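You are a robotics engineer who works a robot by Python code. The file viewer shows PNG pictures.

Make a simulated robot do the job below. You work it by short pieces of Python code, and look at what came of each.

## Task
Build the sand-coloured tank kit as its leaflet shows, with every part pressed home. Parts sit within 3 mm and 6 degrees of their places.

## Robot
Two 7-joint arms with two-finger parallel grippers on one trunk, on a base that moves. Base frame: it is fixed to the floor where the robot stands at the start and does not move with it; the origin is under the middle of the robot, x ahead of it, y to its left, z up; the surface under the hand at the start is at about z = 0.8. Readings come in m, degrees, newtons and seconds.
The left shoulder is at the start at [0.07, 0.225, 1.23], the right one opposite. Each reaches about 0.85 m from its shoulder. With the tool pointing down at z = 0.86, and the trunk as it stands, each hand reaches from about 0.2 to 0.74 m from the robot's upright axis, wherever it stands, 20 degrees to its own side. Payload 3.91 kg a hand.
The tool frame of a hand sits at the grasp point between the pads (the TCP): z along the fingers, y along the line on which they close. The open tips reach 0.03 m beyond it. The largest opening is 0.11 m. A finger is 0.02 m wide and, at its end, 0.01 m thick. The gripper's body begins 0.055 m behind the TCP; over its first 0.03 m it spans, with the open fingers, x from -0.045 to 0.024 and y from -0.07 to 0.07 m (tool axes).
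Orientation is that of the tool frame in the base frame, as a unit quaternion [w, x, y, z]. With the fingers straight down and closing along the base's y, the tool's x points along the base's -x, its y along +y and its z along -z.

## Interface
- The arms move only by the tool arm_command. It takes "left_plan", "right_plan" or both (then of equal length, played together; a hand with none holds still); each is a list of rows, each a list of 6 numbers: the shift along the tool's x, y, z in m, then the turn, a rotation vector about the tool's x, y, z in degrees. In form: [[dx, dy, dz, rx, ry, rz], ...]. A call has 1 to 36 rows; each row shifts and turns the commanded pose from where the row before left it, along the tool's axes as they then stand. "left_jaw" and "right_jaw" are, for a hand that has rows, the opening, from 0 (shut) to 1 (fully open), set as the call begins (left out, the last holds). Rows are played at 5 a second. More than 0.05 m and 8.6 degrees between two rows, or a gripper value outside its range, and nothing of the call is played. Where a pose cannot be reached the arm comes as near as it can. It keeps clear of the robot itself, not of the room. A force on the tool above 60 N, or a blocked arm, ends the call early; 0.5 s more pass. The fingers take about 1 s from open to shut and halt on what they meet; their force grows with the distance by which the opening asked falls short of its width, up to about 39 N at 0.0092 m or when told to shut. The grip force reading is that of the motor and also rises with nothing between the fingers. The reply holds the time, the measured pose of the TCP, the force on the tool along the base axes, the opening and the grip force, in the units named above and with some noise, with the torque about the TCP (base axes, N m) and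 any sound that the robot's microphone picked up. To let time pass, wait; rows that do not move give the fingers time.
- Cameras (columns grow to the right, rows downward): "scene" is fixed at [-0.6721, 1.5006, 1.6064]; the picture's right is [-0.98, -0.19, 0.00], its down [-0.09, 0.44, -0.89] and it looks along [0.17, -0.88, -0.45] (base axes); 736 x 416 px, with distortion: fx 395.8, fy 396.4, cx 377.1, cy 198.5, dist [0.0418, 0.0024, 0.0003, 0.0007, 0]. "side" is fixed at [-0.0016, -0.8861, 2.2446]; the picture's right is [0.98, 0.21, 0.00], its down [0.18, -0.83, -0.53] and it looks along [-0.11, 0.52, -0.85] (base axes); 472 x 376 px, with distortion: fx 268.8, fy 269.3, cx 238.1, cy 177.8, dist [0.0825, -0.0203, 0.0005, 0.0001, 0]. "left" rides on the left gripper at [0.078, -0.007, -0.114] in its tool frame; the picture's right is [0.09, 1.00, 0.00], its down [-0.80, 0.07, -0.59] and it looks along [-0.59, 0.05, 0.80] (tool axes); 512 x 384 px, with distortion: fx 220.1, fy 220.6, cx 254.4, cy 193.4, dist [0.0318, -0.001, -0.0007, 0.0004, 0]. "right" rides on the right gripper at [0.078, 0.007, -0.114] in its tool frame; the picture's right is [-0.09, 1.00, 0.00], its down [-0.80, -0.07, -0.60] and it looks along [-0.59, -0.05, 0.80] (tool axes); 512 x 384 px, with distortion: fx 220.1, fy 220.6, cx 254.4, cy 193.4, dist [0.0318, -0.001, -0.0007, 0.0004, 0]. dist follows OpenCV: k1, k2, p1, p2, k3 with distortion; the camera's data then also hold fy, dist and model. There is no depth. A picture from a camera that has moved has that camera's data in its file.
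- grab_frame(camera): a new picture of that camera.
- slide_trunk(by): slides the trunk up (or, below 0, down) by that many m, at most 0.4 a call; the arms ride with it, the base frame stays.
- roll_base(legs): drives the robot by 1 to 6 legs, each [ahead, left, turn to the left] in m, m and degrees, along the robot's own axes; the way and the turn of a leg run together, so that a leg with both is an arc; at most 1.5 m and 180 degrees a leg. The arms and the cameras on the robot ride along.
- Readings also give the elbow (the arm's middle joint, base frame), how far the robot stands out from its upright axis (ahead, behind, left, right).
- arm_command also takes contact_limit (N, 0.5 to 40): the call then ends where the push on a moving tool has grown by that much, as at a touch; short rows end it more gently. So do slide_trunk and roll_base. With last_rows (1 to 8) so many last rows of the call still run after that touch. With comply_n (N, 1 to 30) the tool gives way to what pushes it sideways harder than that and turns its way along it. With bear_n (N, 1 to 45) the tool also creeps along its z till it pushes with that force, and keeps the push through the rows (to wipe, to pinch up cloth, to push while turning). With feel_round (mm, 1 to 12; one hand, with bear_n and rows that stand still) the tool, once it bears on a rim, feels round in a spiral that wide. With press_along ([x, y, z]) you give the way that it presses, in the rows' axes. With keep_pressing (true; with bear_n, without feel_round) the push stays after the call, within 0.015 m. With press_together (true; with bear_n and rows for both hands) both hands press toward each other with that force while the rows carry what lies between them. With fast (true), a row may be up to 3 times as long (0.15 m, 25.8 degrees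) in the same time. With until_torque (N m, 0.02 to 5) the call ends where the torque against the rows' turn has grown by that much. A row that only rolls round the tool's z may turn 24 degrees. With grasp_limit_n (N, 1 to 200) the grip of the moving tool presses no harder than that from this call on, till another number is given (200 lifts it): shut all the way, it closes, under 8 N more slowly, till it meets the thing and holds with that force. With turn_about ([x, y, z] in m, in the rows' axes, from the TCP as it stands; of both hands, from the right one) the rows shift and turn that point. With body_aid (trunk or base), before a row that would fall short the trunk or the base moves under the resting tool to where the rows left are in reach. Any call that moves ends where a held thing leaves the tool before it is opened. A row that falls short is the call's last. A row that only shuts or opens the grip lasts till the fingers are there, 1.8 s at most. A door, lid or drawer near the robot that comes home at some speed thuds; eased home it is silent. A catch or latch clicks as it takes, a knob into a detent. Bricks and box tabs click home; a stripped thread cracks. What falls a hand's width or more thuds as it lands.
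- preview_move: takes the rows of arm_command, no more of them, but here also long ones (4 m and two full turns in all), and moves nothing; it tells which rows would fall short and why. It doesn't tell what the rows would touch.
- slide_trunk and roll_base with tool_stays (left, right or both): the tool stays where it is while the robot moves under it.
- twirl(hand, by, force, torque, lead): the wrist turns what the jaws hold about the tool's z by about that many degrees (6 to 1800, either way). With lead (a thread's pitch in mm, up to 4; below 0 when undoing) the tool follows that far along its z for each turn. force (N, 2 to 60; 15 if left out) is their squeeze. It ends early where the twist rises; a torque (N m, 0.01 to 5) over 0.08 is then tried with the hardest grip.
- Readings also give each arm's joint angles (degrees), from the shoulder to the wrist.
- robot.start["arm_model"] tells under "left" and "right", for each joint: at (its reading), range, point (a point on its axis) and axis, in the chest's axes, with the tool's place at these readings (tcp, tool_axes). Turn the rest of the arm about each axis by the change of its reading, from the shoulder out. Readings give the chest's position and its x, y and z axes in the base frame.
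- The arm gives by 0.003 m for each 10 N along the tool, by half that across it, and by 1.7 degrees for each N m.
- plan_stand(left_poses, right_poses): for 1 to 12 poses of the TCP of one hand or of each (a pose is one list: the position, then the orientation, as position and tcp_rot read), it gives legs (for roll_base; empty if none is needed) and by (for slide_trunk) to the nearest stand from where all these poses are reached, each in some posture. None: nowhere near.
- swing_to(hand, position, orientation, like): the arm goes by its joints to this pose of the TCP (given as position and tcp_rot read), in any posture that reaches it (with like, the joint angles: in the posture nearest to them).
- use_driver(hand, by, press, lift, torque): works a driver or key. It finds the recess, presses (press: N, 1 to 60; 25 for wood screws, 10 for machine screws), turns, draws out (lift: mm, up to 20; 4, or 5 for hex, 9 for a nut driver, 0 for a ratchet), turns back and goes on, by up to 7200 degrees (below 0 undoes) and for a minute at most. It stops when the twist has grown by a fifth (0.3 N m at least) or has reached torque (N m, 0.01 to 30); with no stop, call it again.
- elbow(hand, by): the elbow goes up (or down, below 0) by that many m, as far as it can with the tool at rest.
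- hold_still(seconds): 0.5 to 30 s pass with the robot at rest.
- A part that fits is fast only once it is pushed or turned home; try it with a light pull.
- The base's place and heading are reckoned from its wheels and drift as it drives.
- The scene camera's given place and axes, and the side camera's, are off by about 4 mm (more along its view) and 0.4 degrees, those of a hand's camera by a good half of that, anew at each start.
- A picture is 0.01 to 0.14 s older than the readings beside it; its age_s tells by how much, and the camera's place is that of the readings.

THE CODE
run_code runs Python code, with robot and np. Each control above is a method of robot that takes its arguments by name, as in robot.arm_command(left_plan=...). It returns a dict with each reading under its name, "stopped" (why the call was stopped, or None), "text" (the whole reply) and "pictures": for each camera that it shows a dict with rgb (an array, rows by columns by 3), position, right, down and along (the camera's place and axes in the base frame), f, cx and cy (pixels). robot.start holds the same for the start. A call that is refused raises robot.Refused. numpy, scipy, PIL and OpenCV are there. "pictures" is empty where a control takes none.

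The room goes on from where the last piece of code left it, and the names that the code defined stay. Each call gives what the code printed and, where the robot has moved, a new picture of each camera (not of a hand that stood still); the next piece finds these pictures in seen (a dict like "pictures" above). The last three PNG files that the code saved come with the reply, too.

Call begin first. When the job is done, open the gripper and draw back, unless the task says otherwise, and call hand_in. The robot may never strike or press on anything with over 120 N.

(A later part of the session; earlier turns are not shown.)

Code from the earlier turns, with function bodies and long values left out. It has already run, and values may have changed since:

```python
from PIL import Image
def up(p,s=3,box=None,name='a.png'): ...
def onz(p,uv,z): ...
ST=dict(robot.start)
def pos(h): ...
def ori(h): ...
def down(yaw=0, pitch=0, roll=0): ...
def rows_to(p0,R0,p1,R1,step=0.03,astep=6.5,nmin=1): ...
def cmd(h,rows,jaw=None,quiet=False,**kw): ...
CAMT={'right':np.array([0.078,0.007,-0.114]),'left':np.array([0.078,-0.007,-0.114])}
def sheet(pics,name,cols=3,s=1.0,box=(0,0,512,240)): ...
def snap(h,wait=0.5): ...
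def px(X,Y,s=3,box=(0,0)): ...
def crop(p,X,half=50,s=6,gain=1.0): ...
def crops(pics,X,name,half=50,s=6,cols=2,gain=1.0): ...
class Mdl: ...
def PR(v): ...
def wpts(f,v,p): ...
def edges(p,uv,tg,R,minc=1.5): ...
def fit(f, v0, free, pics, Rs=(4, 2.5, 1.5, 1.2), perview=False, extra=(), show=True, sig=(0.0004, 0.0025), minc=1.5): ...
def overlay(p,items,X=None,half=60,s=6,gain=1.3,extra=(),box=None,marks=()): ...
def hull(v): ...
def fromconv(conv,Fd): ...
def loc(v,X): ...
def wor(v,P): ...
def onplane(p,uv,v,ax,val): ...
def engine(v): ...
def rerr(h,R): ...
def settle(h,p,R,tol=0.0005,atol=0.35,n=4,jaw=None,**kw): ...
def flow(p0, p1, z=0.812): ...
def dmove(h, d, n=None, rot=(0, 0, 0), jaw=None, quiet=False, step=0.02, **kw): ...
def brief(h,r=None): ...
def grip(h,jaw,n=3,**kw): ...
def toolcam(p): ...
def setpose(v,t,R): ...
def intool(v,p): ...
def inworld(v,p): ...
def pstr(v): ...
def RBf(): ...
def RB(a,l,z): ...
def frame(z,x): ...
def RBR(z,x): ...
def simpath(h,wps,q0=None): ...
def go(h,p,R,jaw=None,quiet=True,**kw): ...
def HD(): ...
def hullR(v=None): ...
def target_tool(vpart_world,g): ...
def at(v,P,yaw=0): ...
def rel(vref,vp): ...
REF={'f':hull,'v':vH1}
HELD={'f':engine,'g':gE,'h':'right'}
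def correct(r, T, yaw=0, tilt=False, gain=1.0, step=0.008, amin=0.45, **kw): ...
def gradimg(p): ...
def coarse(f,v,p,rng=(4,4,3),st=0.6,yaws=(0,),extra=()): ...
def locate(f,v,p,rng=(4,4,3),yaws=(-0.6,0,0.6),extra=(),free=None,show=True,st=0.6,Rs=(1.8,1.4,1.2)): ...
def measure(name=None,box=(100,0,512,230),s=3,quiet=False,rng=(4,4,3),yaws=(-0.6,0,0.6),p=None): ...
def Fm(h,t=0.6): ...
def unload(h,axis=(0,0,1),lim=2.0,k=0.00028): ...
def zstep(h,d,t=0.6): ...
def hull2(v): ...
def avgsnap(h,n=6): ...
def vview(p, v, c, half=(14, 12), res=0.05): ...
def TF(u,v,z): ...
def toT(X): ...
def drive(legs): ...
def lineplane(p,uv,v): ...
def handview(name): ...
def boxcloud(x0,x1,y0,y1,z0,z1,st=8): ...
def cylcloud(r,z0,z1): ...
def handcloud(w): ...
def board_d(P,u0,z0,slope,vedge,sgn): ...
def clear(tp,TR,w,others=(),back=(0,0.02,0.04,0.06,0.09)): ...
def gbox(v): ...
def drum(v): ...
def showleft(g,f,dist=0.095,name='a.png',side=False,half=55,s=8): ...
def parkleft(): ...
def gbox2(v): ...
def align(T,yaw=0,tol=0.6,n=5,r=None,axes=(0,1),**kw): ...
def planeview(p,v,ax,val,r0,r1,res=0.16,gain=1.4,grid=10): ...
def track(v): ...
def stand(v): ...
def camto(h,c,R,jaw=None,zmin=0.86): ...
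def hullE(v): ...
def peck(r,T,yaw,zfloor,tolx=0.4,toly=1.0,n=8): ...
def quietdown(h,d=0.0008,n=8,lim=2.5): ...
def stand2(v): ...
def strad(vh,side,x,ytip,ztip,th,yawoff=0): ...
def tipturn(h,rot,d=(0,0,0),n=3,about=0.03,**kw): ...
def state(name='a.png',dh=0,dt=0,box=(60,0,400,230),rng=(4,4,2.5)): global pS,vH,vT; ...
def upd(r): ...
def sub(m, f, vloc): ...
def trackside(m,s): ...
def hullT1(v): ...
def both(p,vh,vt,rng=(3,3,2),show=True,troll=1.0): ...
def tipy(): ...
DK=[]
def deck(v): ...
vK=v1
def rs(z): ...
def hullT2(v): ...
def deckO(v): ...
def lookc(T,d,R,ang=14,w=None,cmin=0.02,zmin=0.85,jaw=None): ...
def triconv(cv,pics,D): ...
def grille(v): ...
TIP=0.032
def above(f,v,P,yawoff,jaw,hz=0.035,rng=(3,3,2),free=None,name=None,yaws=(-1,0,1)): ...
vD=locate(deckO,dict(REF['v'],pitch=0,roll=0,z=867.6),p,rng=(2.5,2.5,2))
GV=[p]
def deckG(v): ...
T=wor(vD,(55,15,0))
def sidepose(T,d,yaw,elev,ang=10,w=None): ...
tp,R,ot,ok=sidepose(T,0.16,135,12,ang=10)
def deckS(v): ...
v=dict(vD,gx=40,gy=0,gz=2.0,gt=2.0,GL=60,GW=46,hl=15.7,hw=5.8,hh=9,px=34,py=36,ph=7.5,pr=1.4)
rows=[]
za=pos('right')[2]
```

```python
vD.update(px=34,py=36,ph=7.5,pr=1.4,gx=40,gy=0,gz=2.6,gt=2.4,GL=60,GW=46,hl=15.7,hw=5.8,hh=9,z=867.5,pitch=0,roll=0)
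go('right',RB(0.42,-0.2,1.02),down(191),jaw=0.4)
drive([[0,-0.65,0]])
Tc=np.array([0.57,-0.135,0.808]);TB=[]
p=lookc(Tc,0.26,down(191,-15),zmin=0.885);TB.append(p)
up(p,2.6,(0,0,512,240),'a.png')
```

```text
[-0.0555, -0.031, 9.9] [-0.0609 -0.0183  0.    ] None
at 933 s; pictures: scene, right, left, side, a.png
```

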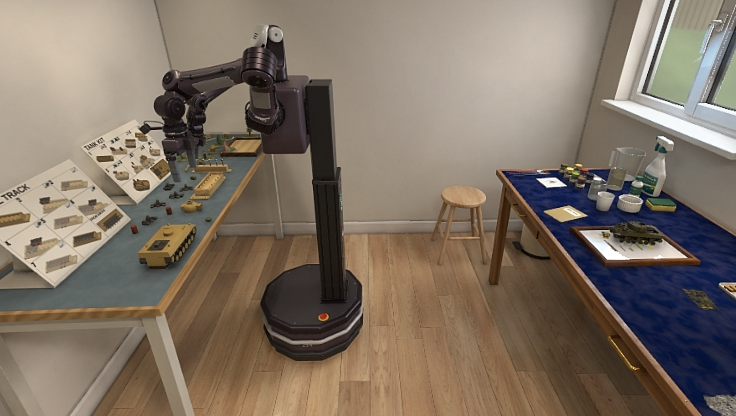

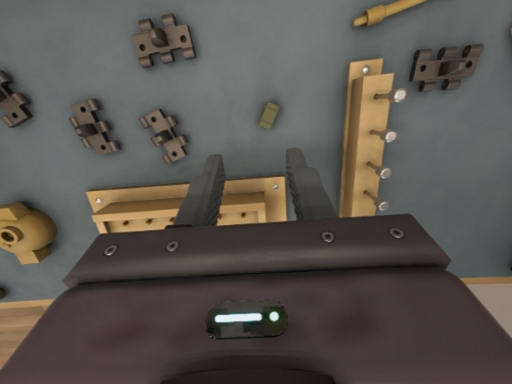

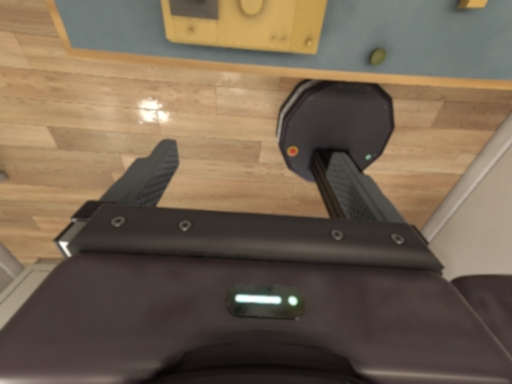

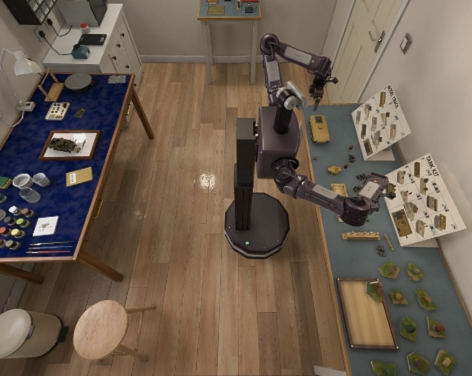

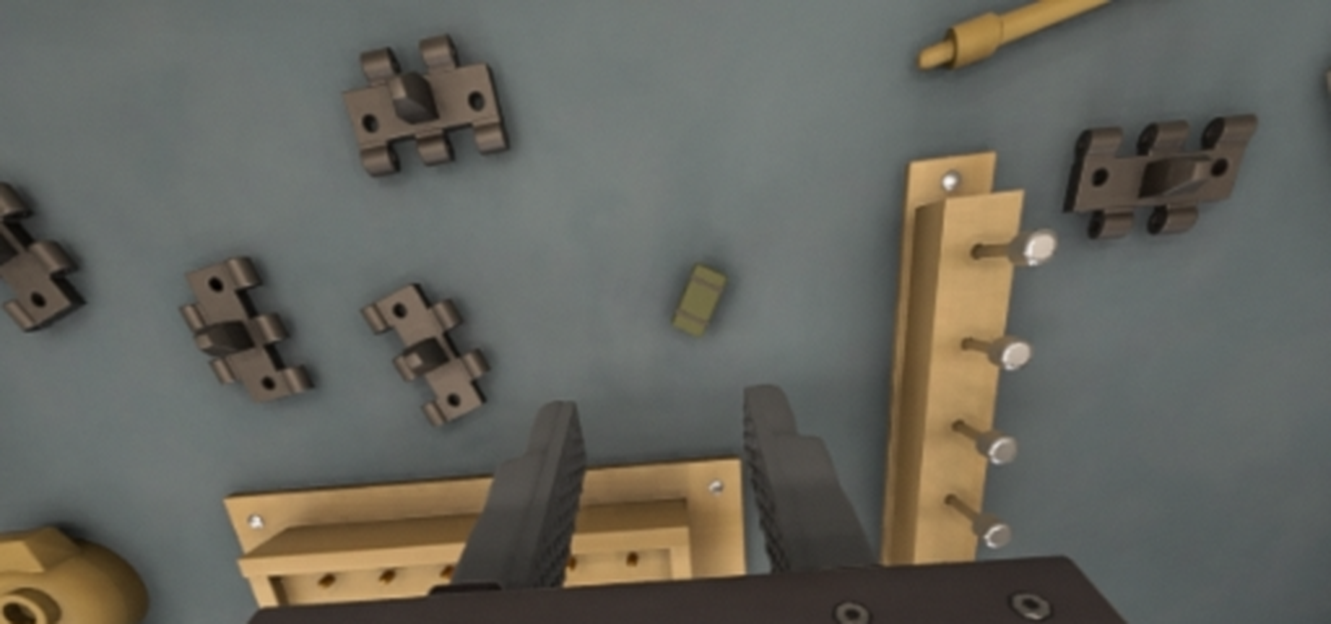

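```python
Tc=onz(p,px(700,300,2.6),0.815);print(Tc,toT(Tc))
Tc[2]=0.808
for R,d in [(down(191,5),0.185),(down(255,15),0.175),(down(255,-15),0.2)]:
    q=lookc(Tc,d,R,zmin=0.835)
    if q is not None: TB.append(q)
go('right',pos('right')+[0,0,0.05],down(191))
for R,d in [(down(110,15),0.18)]:
    q=lookc(Tc,d,R,zmin=0.835)
    if q is not None: TB.append(q)
cv=crops(TB[1:],Tc,'a.png',half=32,s=9,gain=1.5,cols=2)
```

```text
[ 0.5577 -0.1422  0.815 ] [ 0.5137 -0.2595  0.815 ]
at 947 s; pictures: scene, right, side, a.png
```

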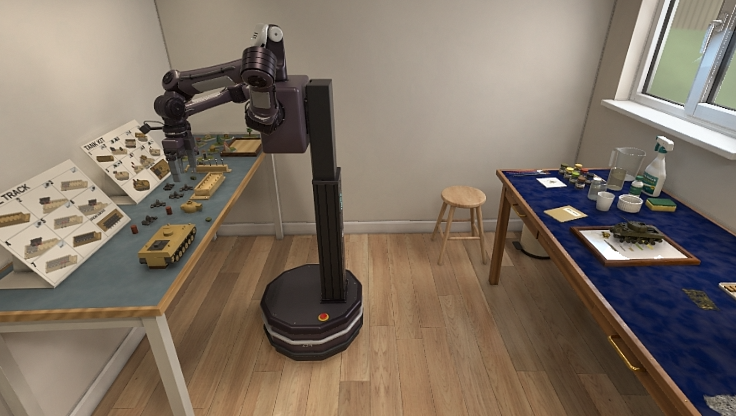

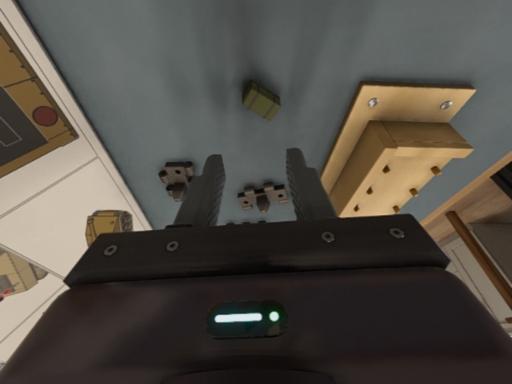

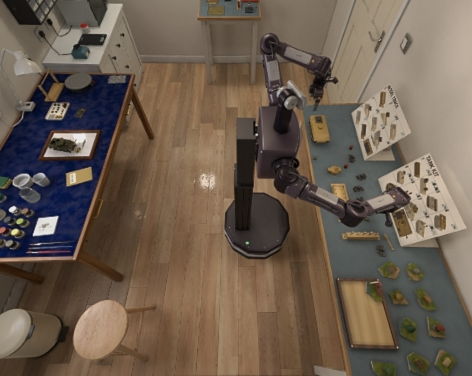

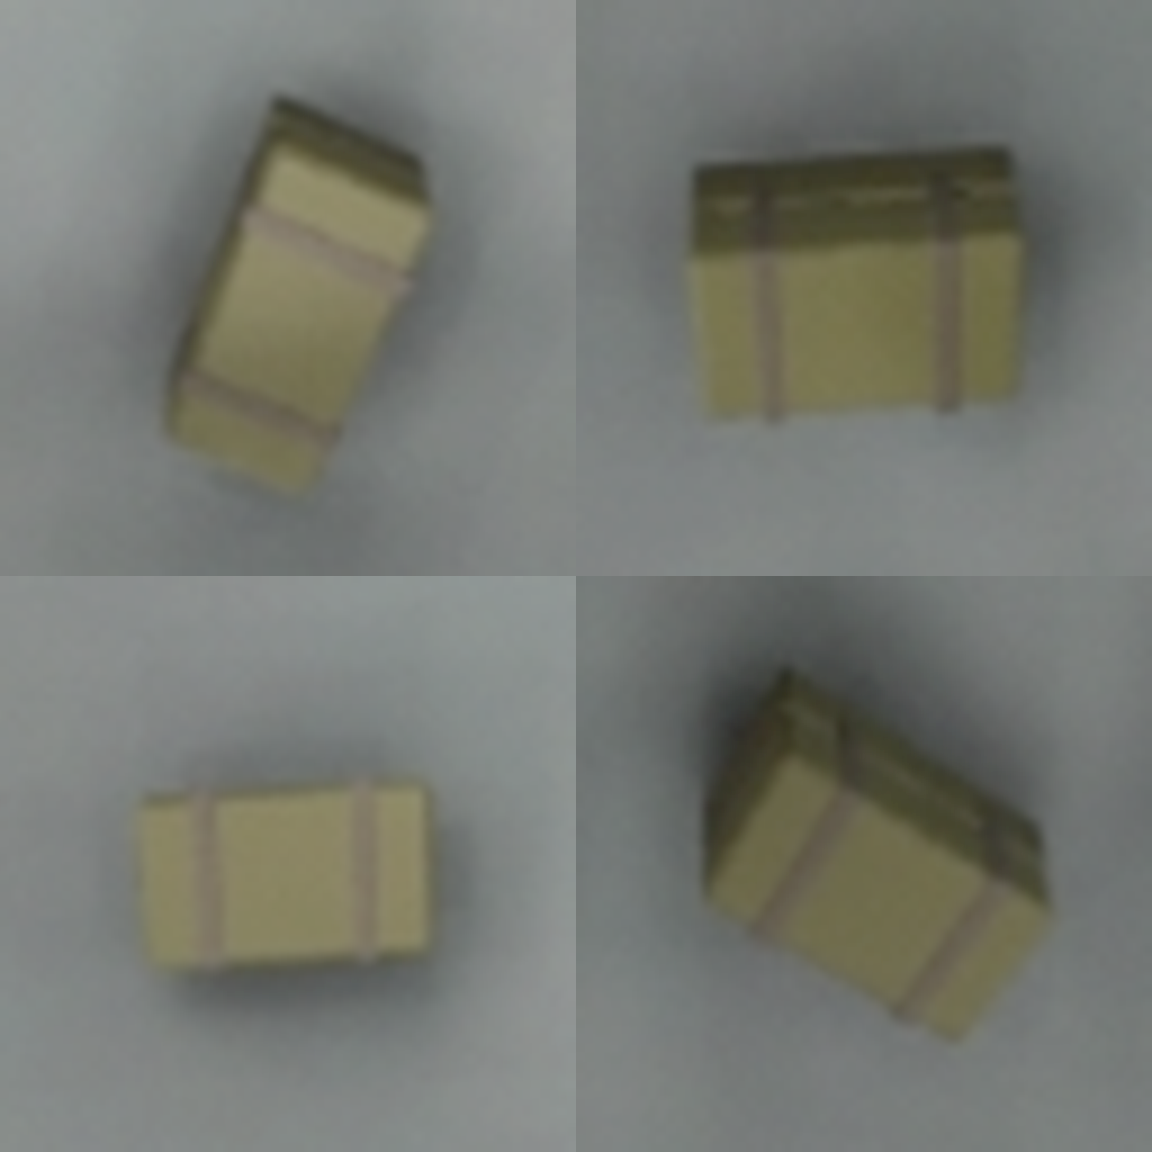

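```python
X=triconv(cv,TB[1:],{'FL':[(278,148),(1024,234),(428,786),(708,896)],'FR':[(433,207),(1020,399),(431,948),(793,754)],'NR':[(306,500),(707,424),(152,968),(1056,915)],'NL':[(178,441),(692,259),(139,805),(958,1046)]})
c=sum(X.values())/4;ex=(X['FL']+X['FR']-X['NL']-X['NR'])/2
vB=dict(x=c[0]*1e3,y=c[1]*1e3,z=c[2]*1e3,yaw=np.degrees(np.arctan2(ex[1],ex[0])),pitch=0,roll=0,L=np.linalg.norm(ex)*1e3,W=np.linalg.norm(X['FL']-X['FR'])*1e3,H=15,sx=7)
print(vB)
def tbox(v):
    m=Mdl();a=v['L']/2;b=v['W']/2
    m.rect(-a,a,-b,b,0,[12,7,12,7]);m.rect(-a+0.3,a-0.3,-b+0.3,b-0.3,-v['H'],[10,6,10,6])
    for sx in(-1,1):
        for sy in(-1,1): m.seg((sx*a,sy*b,0),(sx*a,sy*b,-v['H']),4,0.15)
    m.block(-a+.45,a-.45,-b+.45,b-.45,-v['H']+.1,-0.1)
    return m
vB,csB=fit(tbox,vB,dict(x=1,y=1,z=1.5,yaw=2,L=1,W=1,H=2),TB[1:],Rs=(2.5,1.8,1.4,1.2),perview=True)
sheet([overlay(p,[(tbox,vB)],X=Tc,half=32,s=9,gain=1.5) for p in csB],'a.png',cols=2)
```

```text
FL [ 0.5707 -0.1396  0.8132] 0.6
FR [ 0.5671 -0.1523  0.8134] 0.3
NR [ 0.5429 -0.1452  0.814 ] 0.6
NL [ 0.5469 -0.1326  0.814 ] 0.9
{'x': np.float64(556.8969992573027), 'y': np.float64(-142.4132616054052), 'z': np.float64(813.6281989319731), 'yaw': np.float64(-16.36323988668626), 'pitch': 0, 'roll': 0, 'L': np.float64(25.056488837250928), 'W': np.float64(13.214305316048964), 'H': 15, 'sx': 7}
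n 241 med px 0.19 x=556.81(0.23) y=-142.26(0.22) z=813.66(0.53) yaw=-16.54(0.22) L=25.24(0.11) W=13.69(0.07) H=14.97(0.18)
at 947 s; pictures: a.png
```

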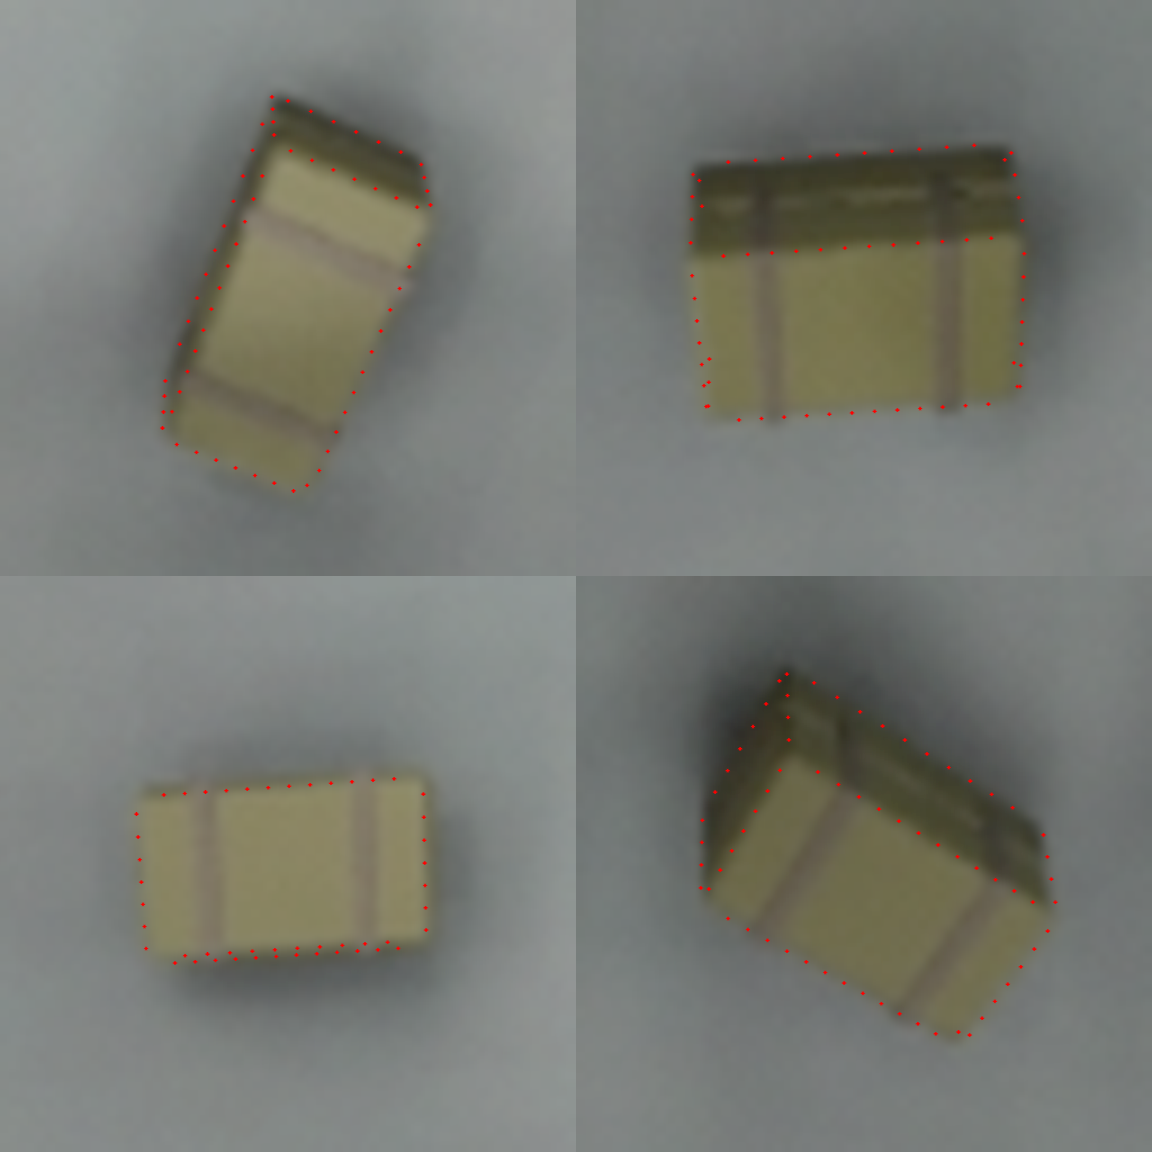

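```python
go('right',pos('right')+[0,0,0.06],down(150))
go('right',wor(vB,(0,0,110)),down(230))
FB=dict(x=3,y=3,z=0.7,yaw=2,pitch=0.2,roll=0.2)
vB1,p=above(tbox,vB,(0,0,-10),270,0.36,hz=0.022,free=FB)
vB=vB1
go('right',wor(vB,(0,0,-10))+[0,0,TIP],down(vB['yaw']+270),contact_limit=4)
p=snap('right');v1=locate(tbox,vB,p,(2,2,1),free=FB);print('tcp in part',loc(v1,p['tp']))
Image.fromarray(overlay(p,[(tbox,v1)],X=wor(v1,(0,0,0)),half=50,s=8,gain=1.5)).save('a.png')
```

```text
clear 0.07065564831136761
n 65 med px 0.17 x=557.39(0.10) y=-141.76(0.24) z=815.29(0.52) yaw=-17.12(0.42) pitch=0.01(0.20) roll=-0.08(0.18)
shift x=0.42 y=0.64 z=1.63 yaw=-0.58 pitch=0.01 roll=-0.08
n 68 med px 0.21 x=556.35(0.11) y=-141.99(0.24) z=815.79(0.45) yaw=-16.71(0.43) pitch=-0.02(0.19) roll=-0.26(0.19)
tcp in part [ 1.6888  1.4349 22.3152]
at 956 s; pictures: scene, right, side, a.png
```

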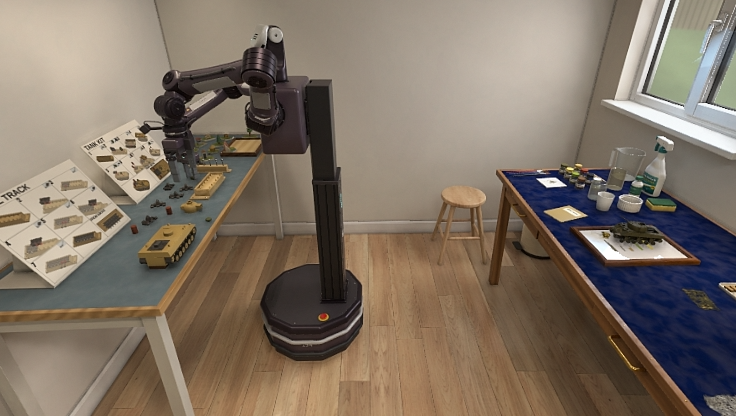

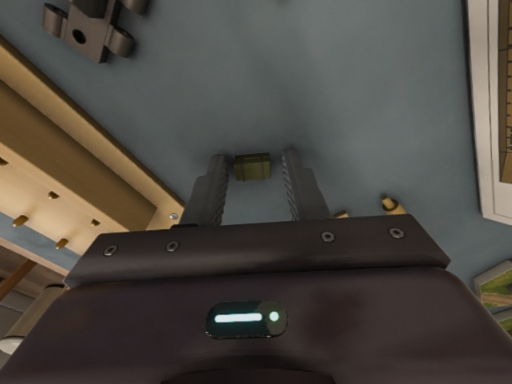

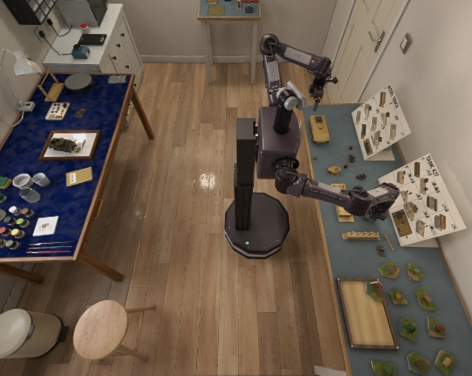

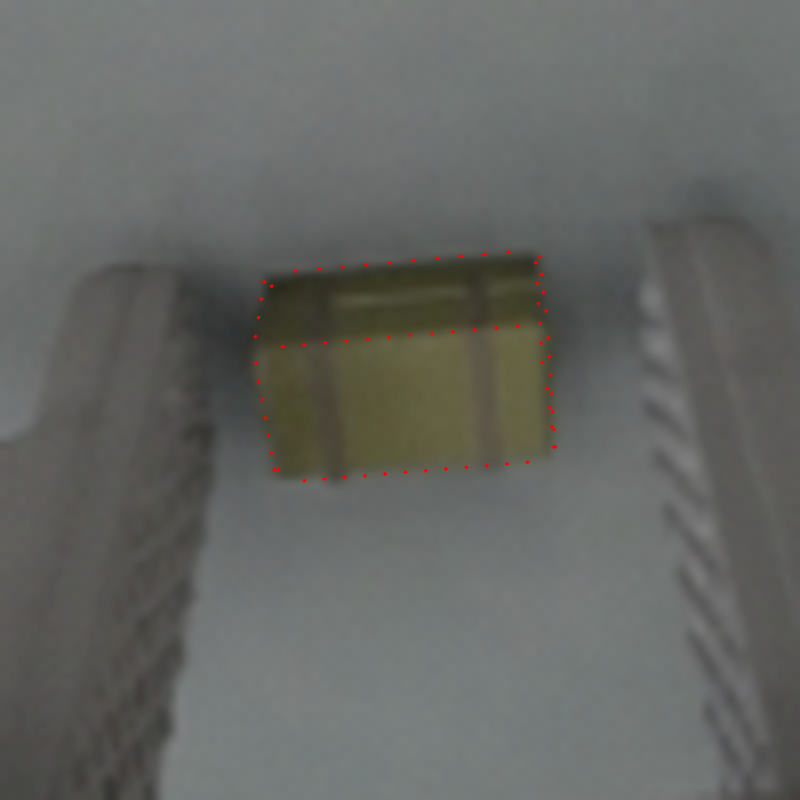

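```python
def touchtable(dz=0.012):
    dmove('right',[0,0,-dz],8,contact_limit=2.5,quiet=True)
    for i in range(4):
        f=Fm('right',0.5)[2]
        if f>1.0: break
        dmove('right',[0,0,-0.0007],2,quiet=True)
    p=avgsnap('right',4);print('touch',p['tp'],f)
    return p,p['tp'][2]-TIP
Rb=PR(v1)[1]
dmove('right',Rb@np.array([-0.0015,-0.0005,0]),2,quiet=True)
p0,zt=touchtable()
def tboxb(v):  # origin on the base plane
    m=Mdl();a=v['L']/2;b=v['W']/2;H=v['H'];a2=v['L2']/2;b2=v['W2']/2
    m.rect(-a,a,-b,b,H,[12,7,12,7]);m.rect(-a2,a2,-b2,b2,0,[10,6,10,6])
    m.block(-a+.3,a-.3,-b+.3,b-.3,.1,H-0.1);m.block(-a2+.2,a2-.2,-b2+.2,b2-.2,.1,H/2)
    return m
vb=dict(v1,z=zt*1e3,H=14.5,L2=25.2,W2=13.7)
vb=locate(tboxb,vb,p0,(2,2,0.1),free=dict(x=2,y=2,yaw=1))
vb,cs=fit(tboxb,vb,dict(x=1,y=1,yaw=1,L=1,W=1,H=1.5,L2=1,W2=1),[p0]+TB[1:],Rs=(2,1.5,1.2),perview=True,sig=(6e-4,2.5e-3))
vb0=locate(tboxb,vb,p0,(1.5,1.5,0.1),free=dict(x=2,y=2,yaw=1));print('tcp in part',loc(vb0,p0['tp']))
sheet([overlay(p0,[(tboxb,vb0)],X=wor(vb0,(0,0,7)),half=32,s=9,gain=1.5)]+[overlay(p,[(tboxb,vb)],X=Tc,half=32,s=9,gain=1.5) for p in cs[1:3]+cs[4:]],'a.png',cols=2)
dmove('right',[0,0,0.0045],3,quiet=True)
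p1=avgsnap('right',4);vb1=locate(tboxb,vb0,p1,(1.5,1.5,0.1),free=dict(x=2,y=2,yaw=1));print('tcp in part',loc(vb1,p1['tp']))
```

```text
right p=[ 0.5575 -0.1406  0.8298] z=[-0.001  0.002 -1.   ] yaw=252.8 F=[-0.2, 0.2, -0.1] M=[-0.01, 0.0, -0.02] w=0.0394 gf=0.1 | stopped in row 6 (right hand): the force on the tool changed by as much as was asked; the commanded pose now lies on the row's line, as far along as the tool got
touch [ 0.5574 -0.1409  0.8299] 2.14
n 55 med px 0.23 x=557.23(0.08) y=-142.31(0.06) yaw=-16.85(0.47)
n 286 med px 0.16 x=556.76(0.27) y=-142.37(0.28) yaw=-16.72(0.20) L=25.31(0.09) W=13.89(0.07) H=13.92(0.16) L2=26.63(0.14) W2=14.12(0.12)
n 55 med px 0.13 x=557.12(0.07) y=-142.59(0.05) yaw=-17.18(0.39)
tcp in part [-0.2168  1.5489 32.0074]
n 55 med px 0.15 x=557.44(0.07) y=-142.63(0.06) yaw=-17.08(0.40)
tcp in part [-0.2351  2.1977 35.3104]
at 963 s; pictures: scene, right, side, a.png
```

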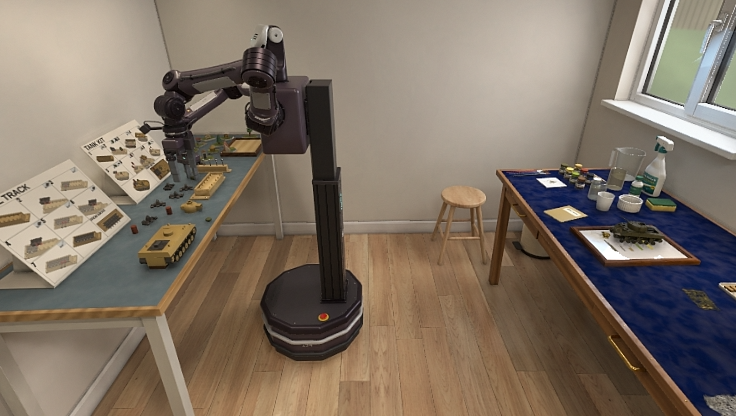

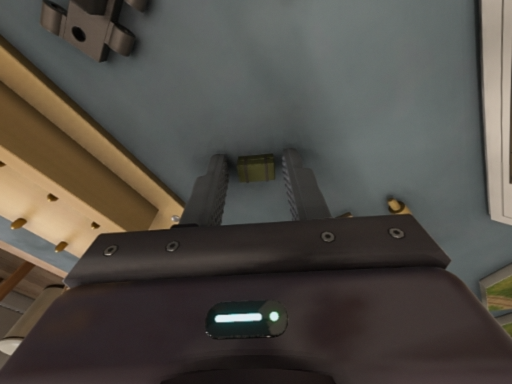

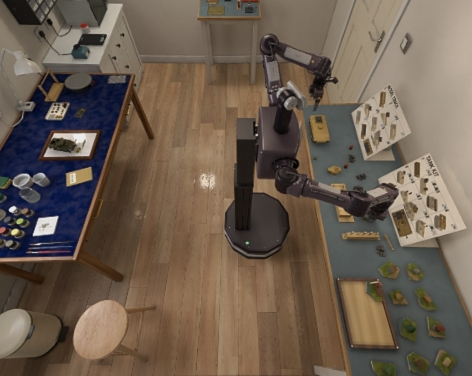

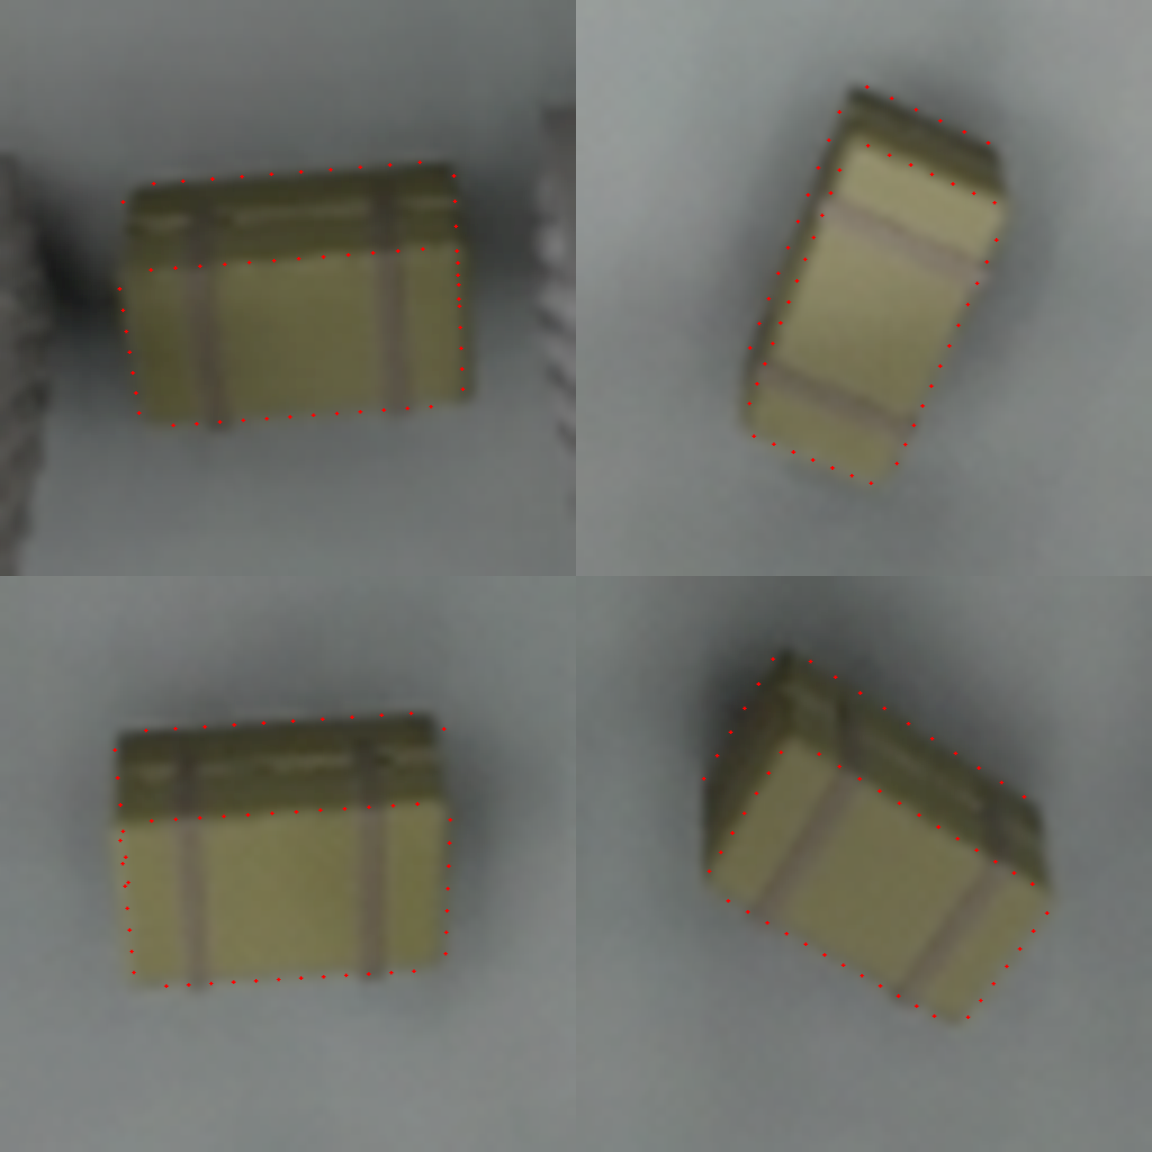

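```python
vb1.update(L=25.7,L2=25.8,W=13.9,W2=14,H=14)
dmove('right',Rb@np.array([0.0002,-0.002,0.0005]),2,quiet=True)
grip('right',0.0,3,grasp_limit_n=28)
p1=avgsnap('right',4);vb1=locate(tboxb,vb1,p1,(1.5,1.5,0.1),free=dict(x=2,y=2,yaw=1));gB=intool(vb1,p1);print(pstr(gB),Fm('right'))
dmove('right',[0,0,0.04],5,quiet=True)
p2=avgsnap('right',4);v2=locate(tboxb,inworld(gB,p2),p2,(1.5,1.5,0.1),free=dict(x=2,y=2,yaw=1));print(pstr(intool(v2,p2)))
Image.fromarray(overlay(p2,[(tboxb,v2)],X=wor(v2,(0,0,7)),half=40,s=9,gain=1.5)).save('b.png')
gB=intool(v2,p2)
go('right',pos('right')+[-0.03,0,0.12],ori('right'))
go('right',RB(0.44,-0.05,1.08),down(191))
pl,pr,vw=showleft(gB,tboxb,dist=0.098)
pl=avgsnap('left',6)
c,o=crop(pl,wor(vw,(0,0,0)),half=45,s=10,gain=1.8);Image.fromarray(c).save('a.png')
```

```text
right p=[ 0.5567 -0.1427  0.8344] z=[ 0.006 -0.001 -1.   ] yaw=252.8 F=[0.7, 0.7, 2.6] M=[0.01, -0.01, 0.03] w=0.0250 gf=23.8
n 34 med px 0.16 x=557.42(1.92) y=-142.73(0.58) yaw=-16.61(0.45)
x=0.12 y=0.52 z=36.50 yaw=89.30 pitch=-0.25 roll=179.64 [0.31 0.17 1.85]
n 34 med px 0.25 x=560.63(0.34) y=-141.90(0.12) yaw=-16.45(0.54)
x=0.09 y=2.56 z=36.51 yaw=89.16 pitch=-0.25 roll=179.64
at 983 s; pictures: scene, right, left, side, b.png, a.png
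```

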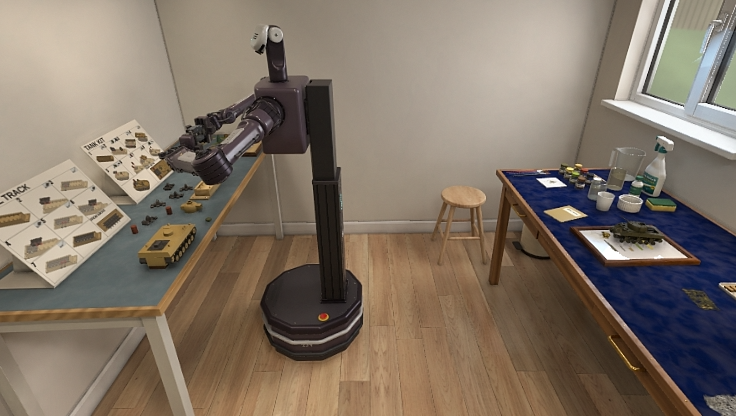

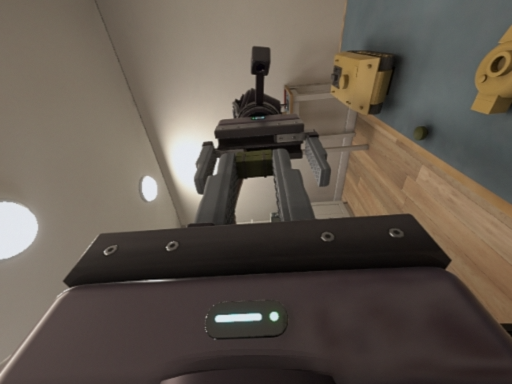

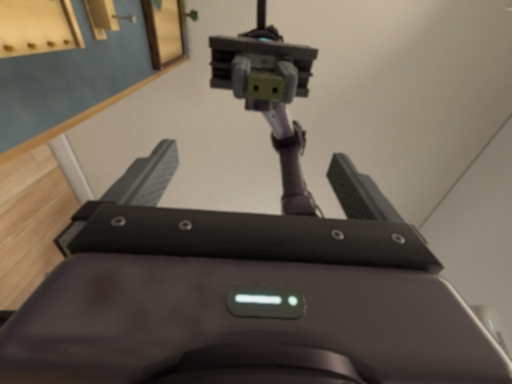

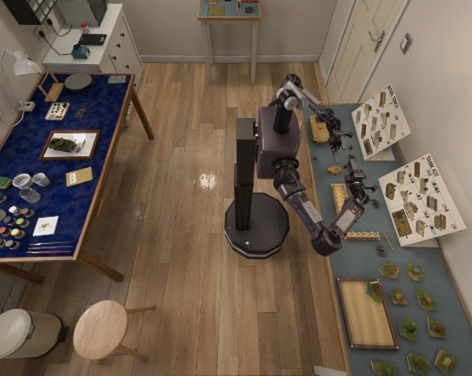

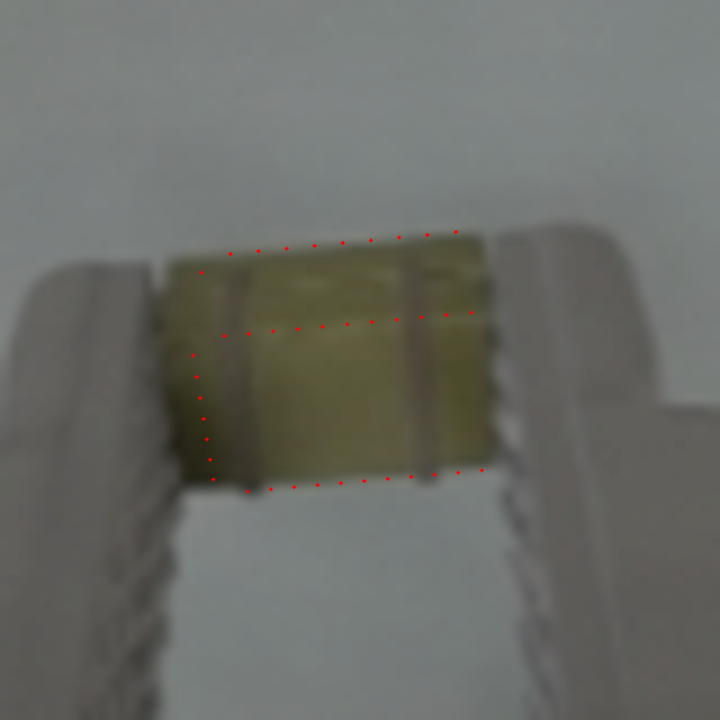

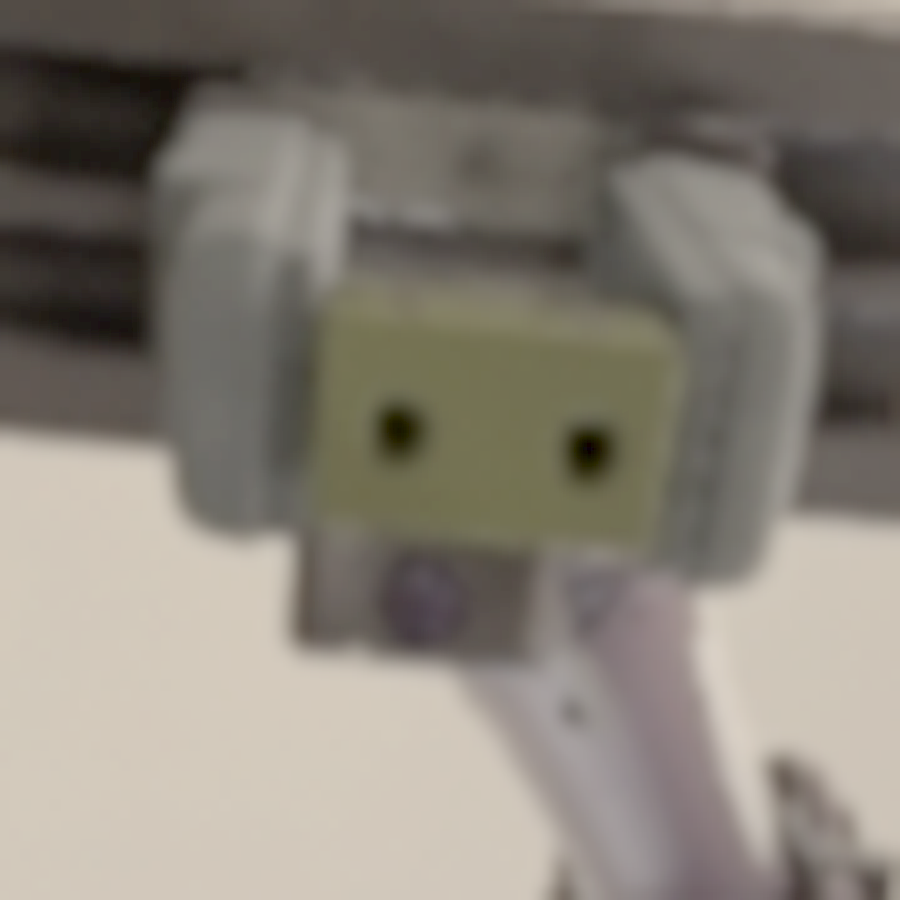

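```python
gB.update(y=-0.25,yaw=89.6,pitch=-0.1,roll=179.8)
parkleft()
go('right',RB(0.44,-0.05,1.06),down(191))
go('right',RB(0.42,-0.2,1.02),down(191))
drive([[0.0,0.6,0]])
def deckP(v):
    m=deckS(v)
    for x in(v['t1'],v['t2']):
        m.cyl((x,v['ty'],0),(x,v['ty'],v['th']-0.7),v['tr'],4);m.circ((x,v['ty'],v['th']),v['tr']*0.75,n=6)
    return m
vD.update(t1=157.5,t2=143.5,ty=-37,th=6,tr=1.7)
tp,TR=target_tool(at(vD,(125,-15,70)),gB)
go('right',tp,TR)
p=snap('right');v1=locate(deckP,vD,p,rng=(14,14,2),yaws=(-1.5,-0.7,0,0.7,1.5),st=0.9,extra=[(tboxb,inworld(gB,p))],Rs=(2.5,1.8,1.2));print(pstr(v1))
Image.fromarray(overlay(p,[(deckP,v1),(tboxb,inworld(gB,p))],box=(60,0,460,230),s=3)).save('a.png')
```

```text
[-0.1598, 0.5555, 10.5] [-0.0358  0.5769  0.    ] None
n 256 med px 0.23 x=246.21(0.07) y=562.34(0.06) z=866.97(0.18) yaw=-79.25(0.03) pitch=0.13(0.08) roll=-0.12(0.12)
x=246.21 y=562.34 z=866.97 yaw=-79.25 pitch=0.13 roll=-0.12
at 999 s; pictures: scene, right, left, side, a.png
```

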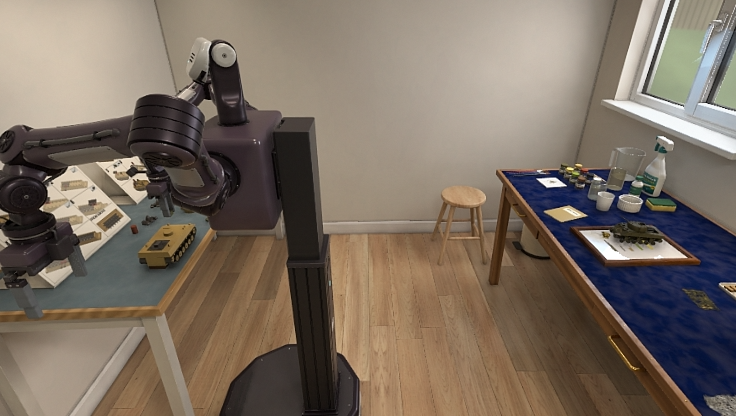

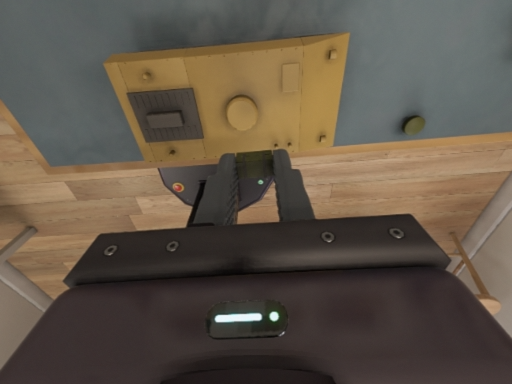

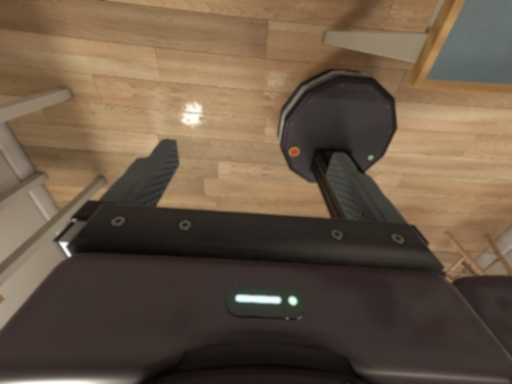

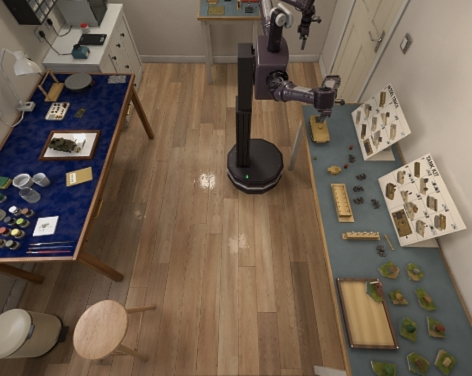

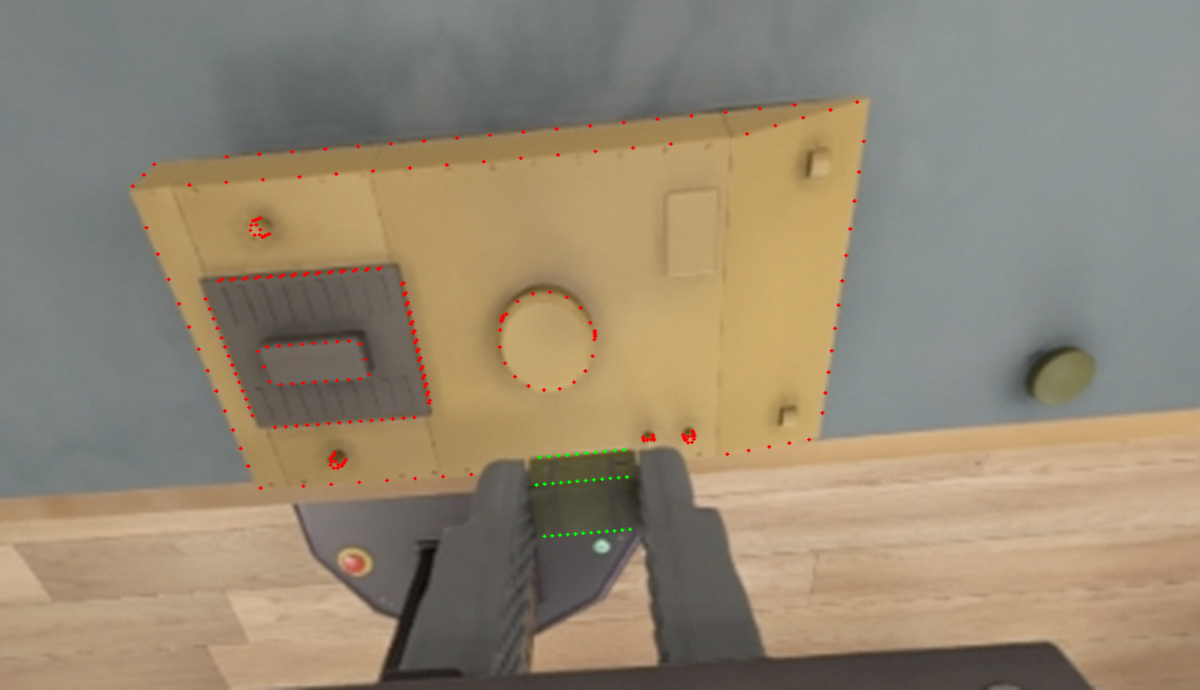

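```python
vD=dict(v1,pitch=0,roll=0)
HELD.update(f=tboxb,g=gB,h='right');REF.update(f=deckP,v=vD,z=867.2)
tp,TR=target_tool(at(vD,(150.5,-48,14)),gB)
go('right',tp,TR)
pA=avgsnap('right',5);r=measure(p=pA,rng=(3,3,2));vA_=dict(REF['v'])
ims=[planeview(pA,vA_,2,0,(132,170),(-50,-22),res=0.06,gain=1.3,grid=2)]
# the earlier free views of the deck
vk=dict(vD,**{k:vK[k] for k in('x','y','z','yaw')})
for q in (DK[2],DK[3],DK[4]):
    vq=locate(deckO,dict(vk,x=443.58,y=686.81,z=822.73,yaw=-175.33,pitch=0,roll=0),q,rng=(2,2,1),show=False)
    ims.append(planeview(q,vq,2,0,(132,170),(-50,-22),res=0.06,gain=1.3,grid=2))
sheet(ims,'a.png',cols=2)
print(loc(vA_,pA['position']))
```

```text
n 222 med px 0.24 x=246.14(0.06) y=561.33(0.04) z=867.77(0.11) yaw=-79.30(0.04) pitch=0.02(0.05) roll=-0.08(0.11)
  part in ref: x=151.66 y=-49.90 z=15.01 yaw=0.08 pitch=0.09 roll=0.44 F [0.7, -0.5, 0.9]
[158.8134  25.9234 163.4718]
at 1001 s; pictures: scene, right, side, a.png
```

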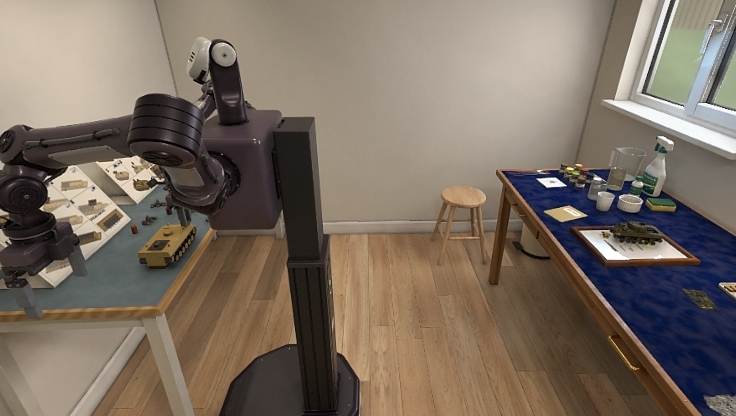

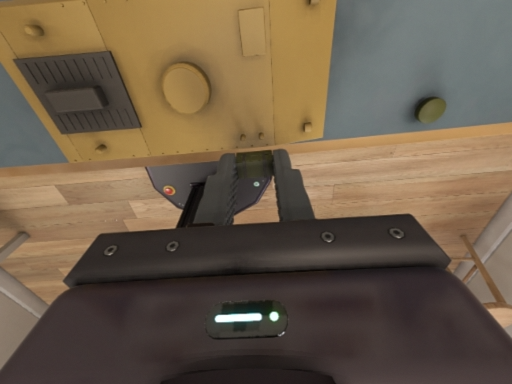

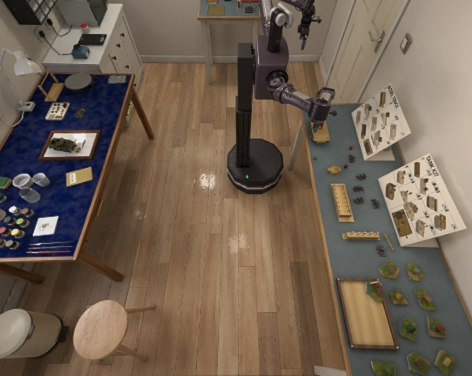

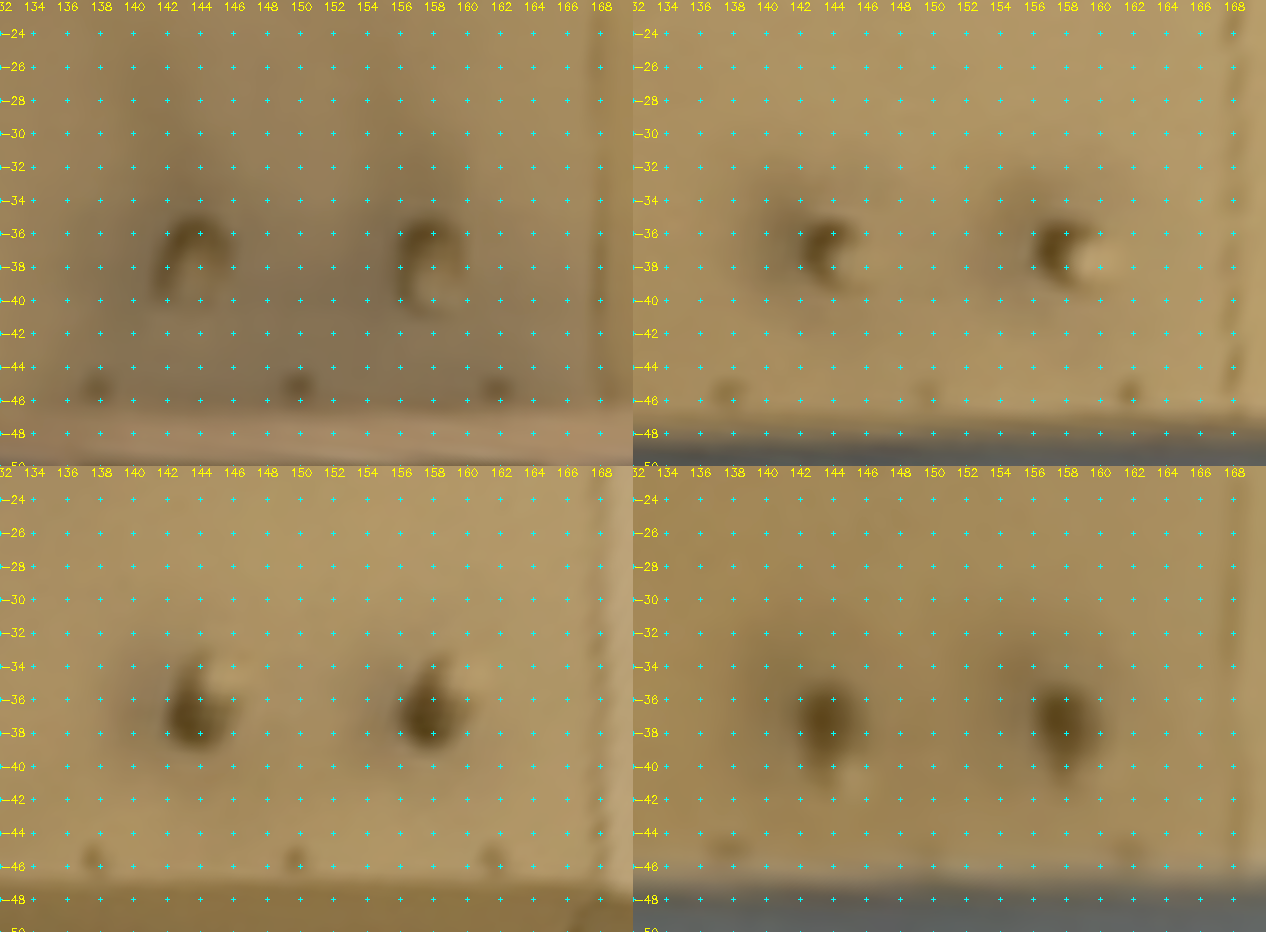

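```python
REF['v'].update(t1=143.8,t2=157.8,ty=-37,th=5.5,tr=1.8);REF['z']=867.5
TT=np.array([150.85,-37,9.5])
correct(r,TT+[0,0,1.5],0);r=measure(quiet=True,rng=(3,3,2))
r=align(TT,0,tol=0.45,r=r,n=6)
z0=pos('right')[2]-r['z']*1e-3
dmove('right',[0,0,-0.012],12,contact_limit=3.5)
print('base above deck',(pos('right')[2]-z0)*1e3,Fm('right'))
r=measure('a.png',box=(60,0,460,230),rng=(2,2,2))
```

```text
part in ref: x=150.35 y=-35.60 z=10.36 yaw=0.03 pitch=0.19 roll=0.38 F [0.5, -0.7, 0.4]
  part in ref: x=150.56 y=-36.80 z=9.31 yaw=0.09 pitch=0.20 roll=0.35 F [0.4, 0.3, 0.1]
right p=[0.2381 0.4072 0.9056] z=[ 0.01   0.003 -1.   ] yaw=190.3 F=[1.8, -1.1, 0.0] M=[-0.01, -0.01, -0.01] w=0.0250 gf=23.0 | stopped in row 10 (right hand): the force on the tool changed by as much as was asked; the commanded pose now lies on the row's line, as far along as the tool got
base above deck 2.609282821341874 [ 0.39 -0.58 -0.61]
n 213 med px 0.24 x=246.93(0.05) y=562.72(0.05) z=866.96(0.10) yaw=-79.43(0.03) pitch=-0.16(0.05) roll=-0.12(0.09)
  part in ref: x=150.90 y=-36.72 z=1.64 yaw=0.27 pitch=0.28 roll=0.50 F [0.7, -0.2, 0.0]
at 1007 s; pictures: scene, right, side, a.png
```

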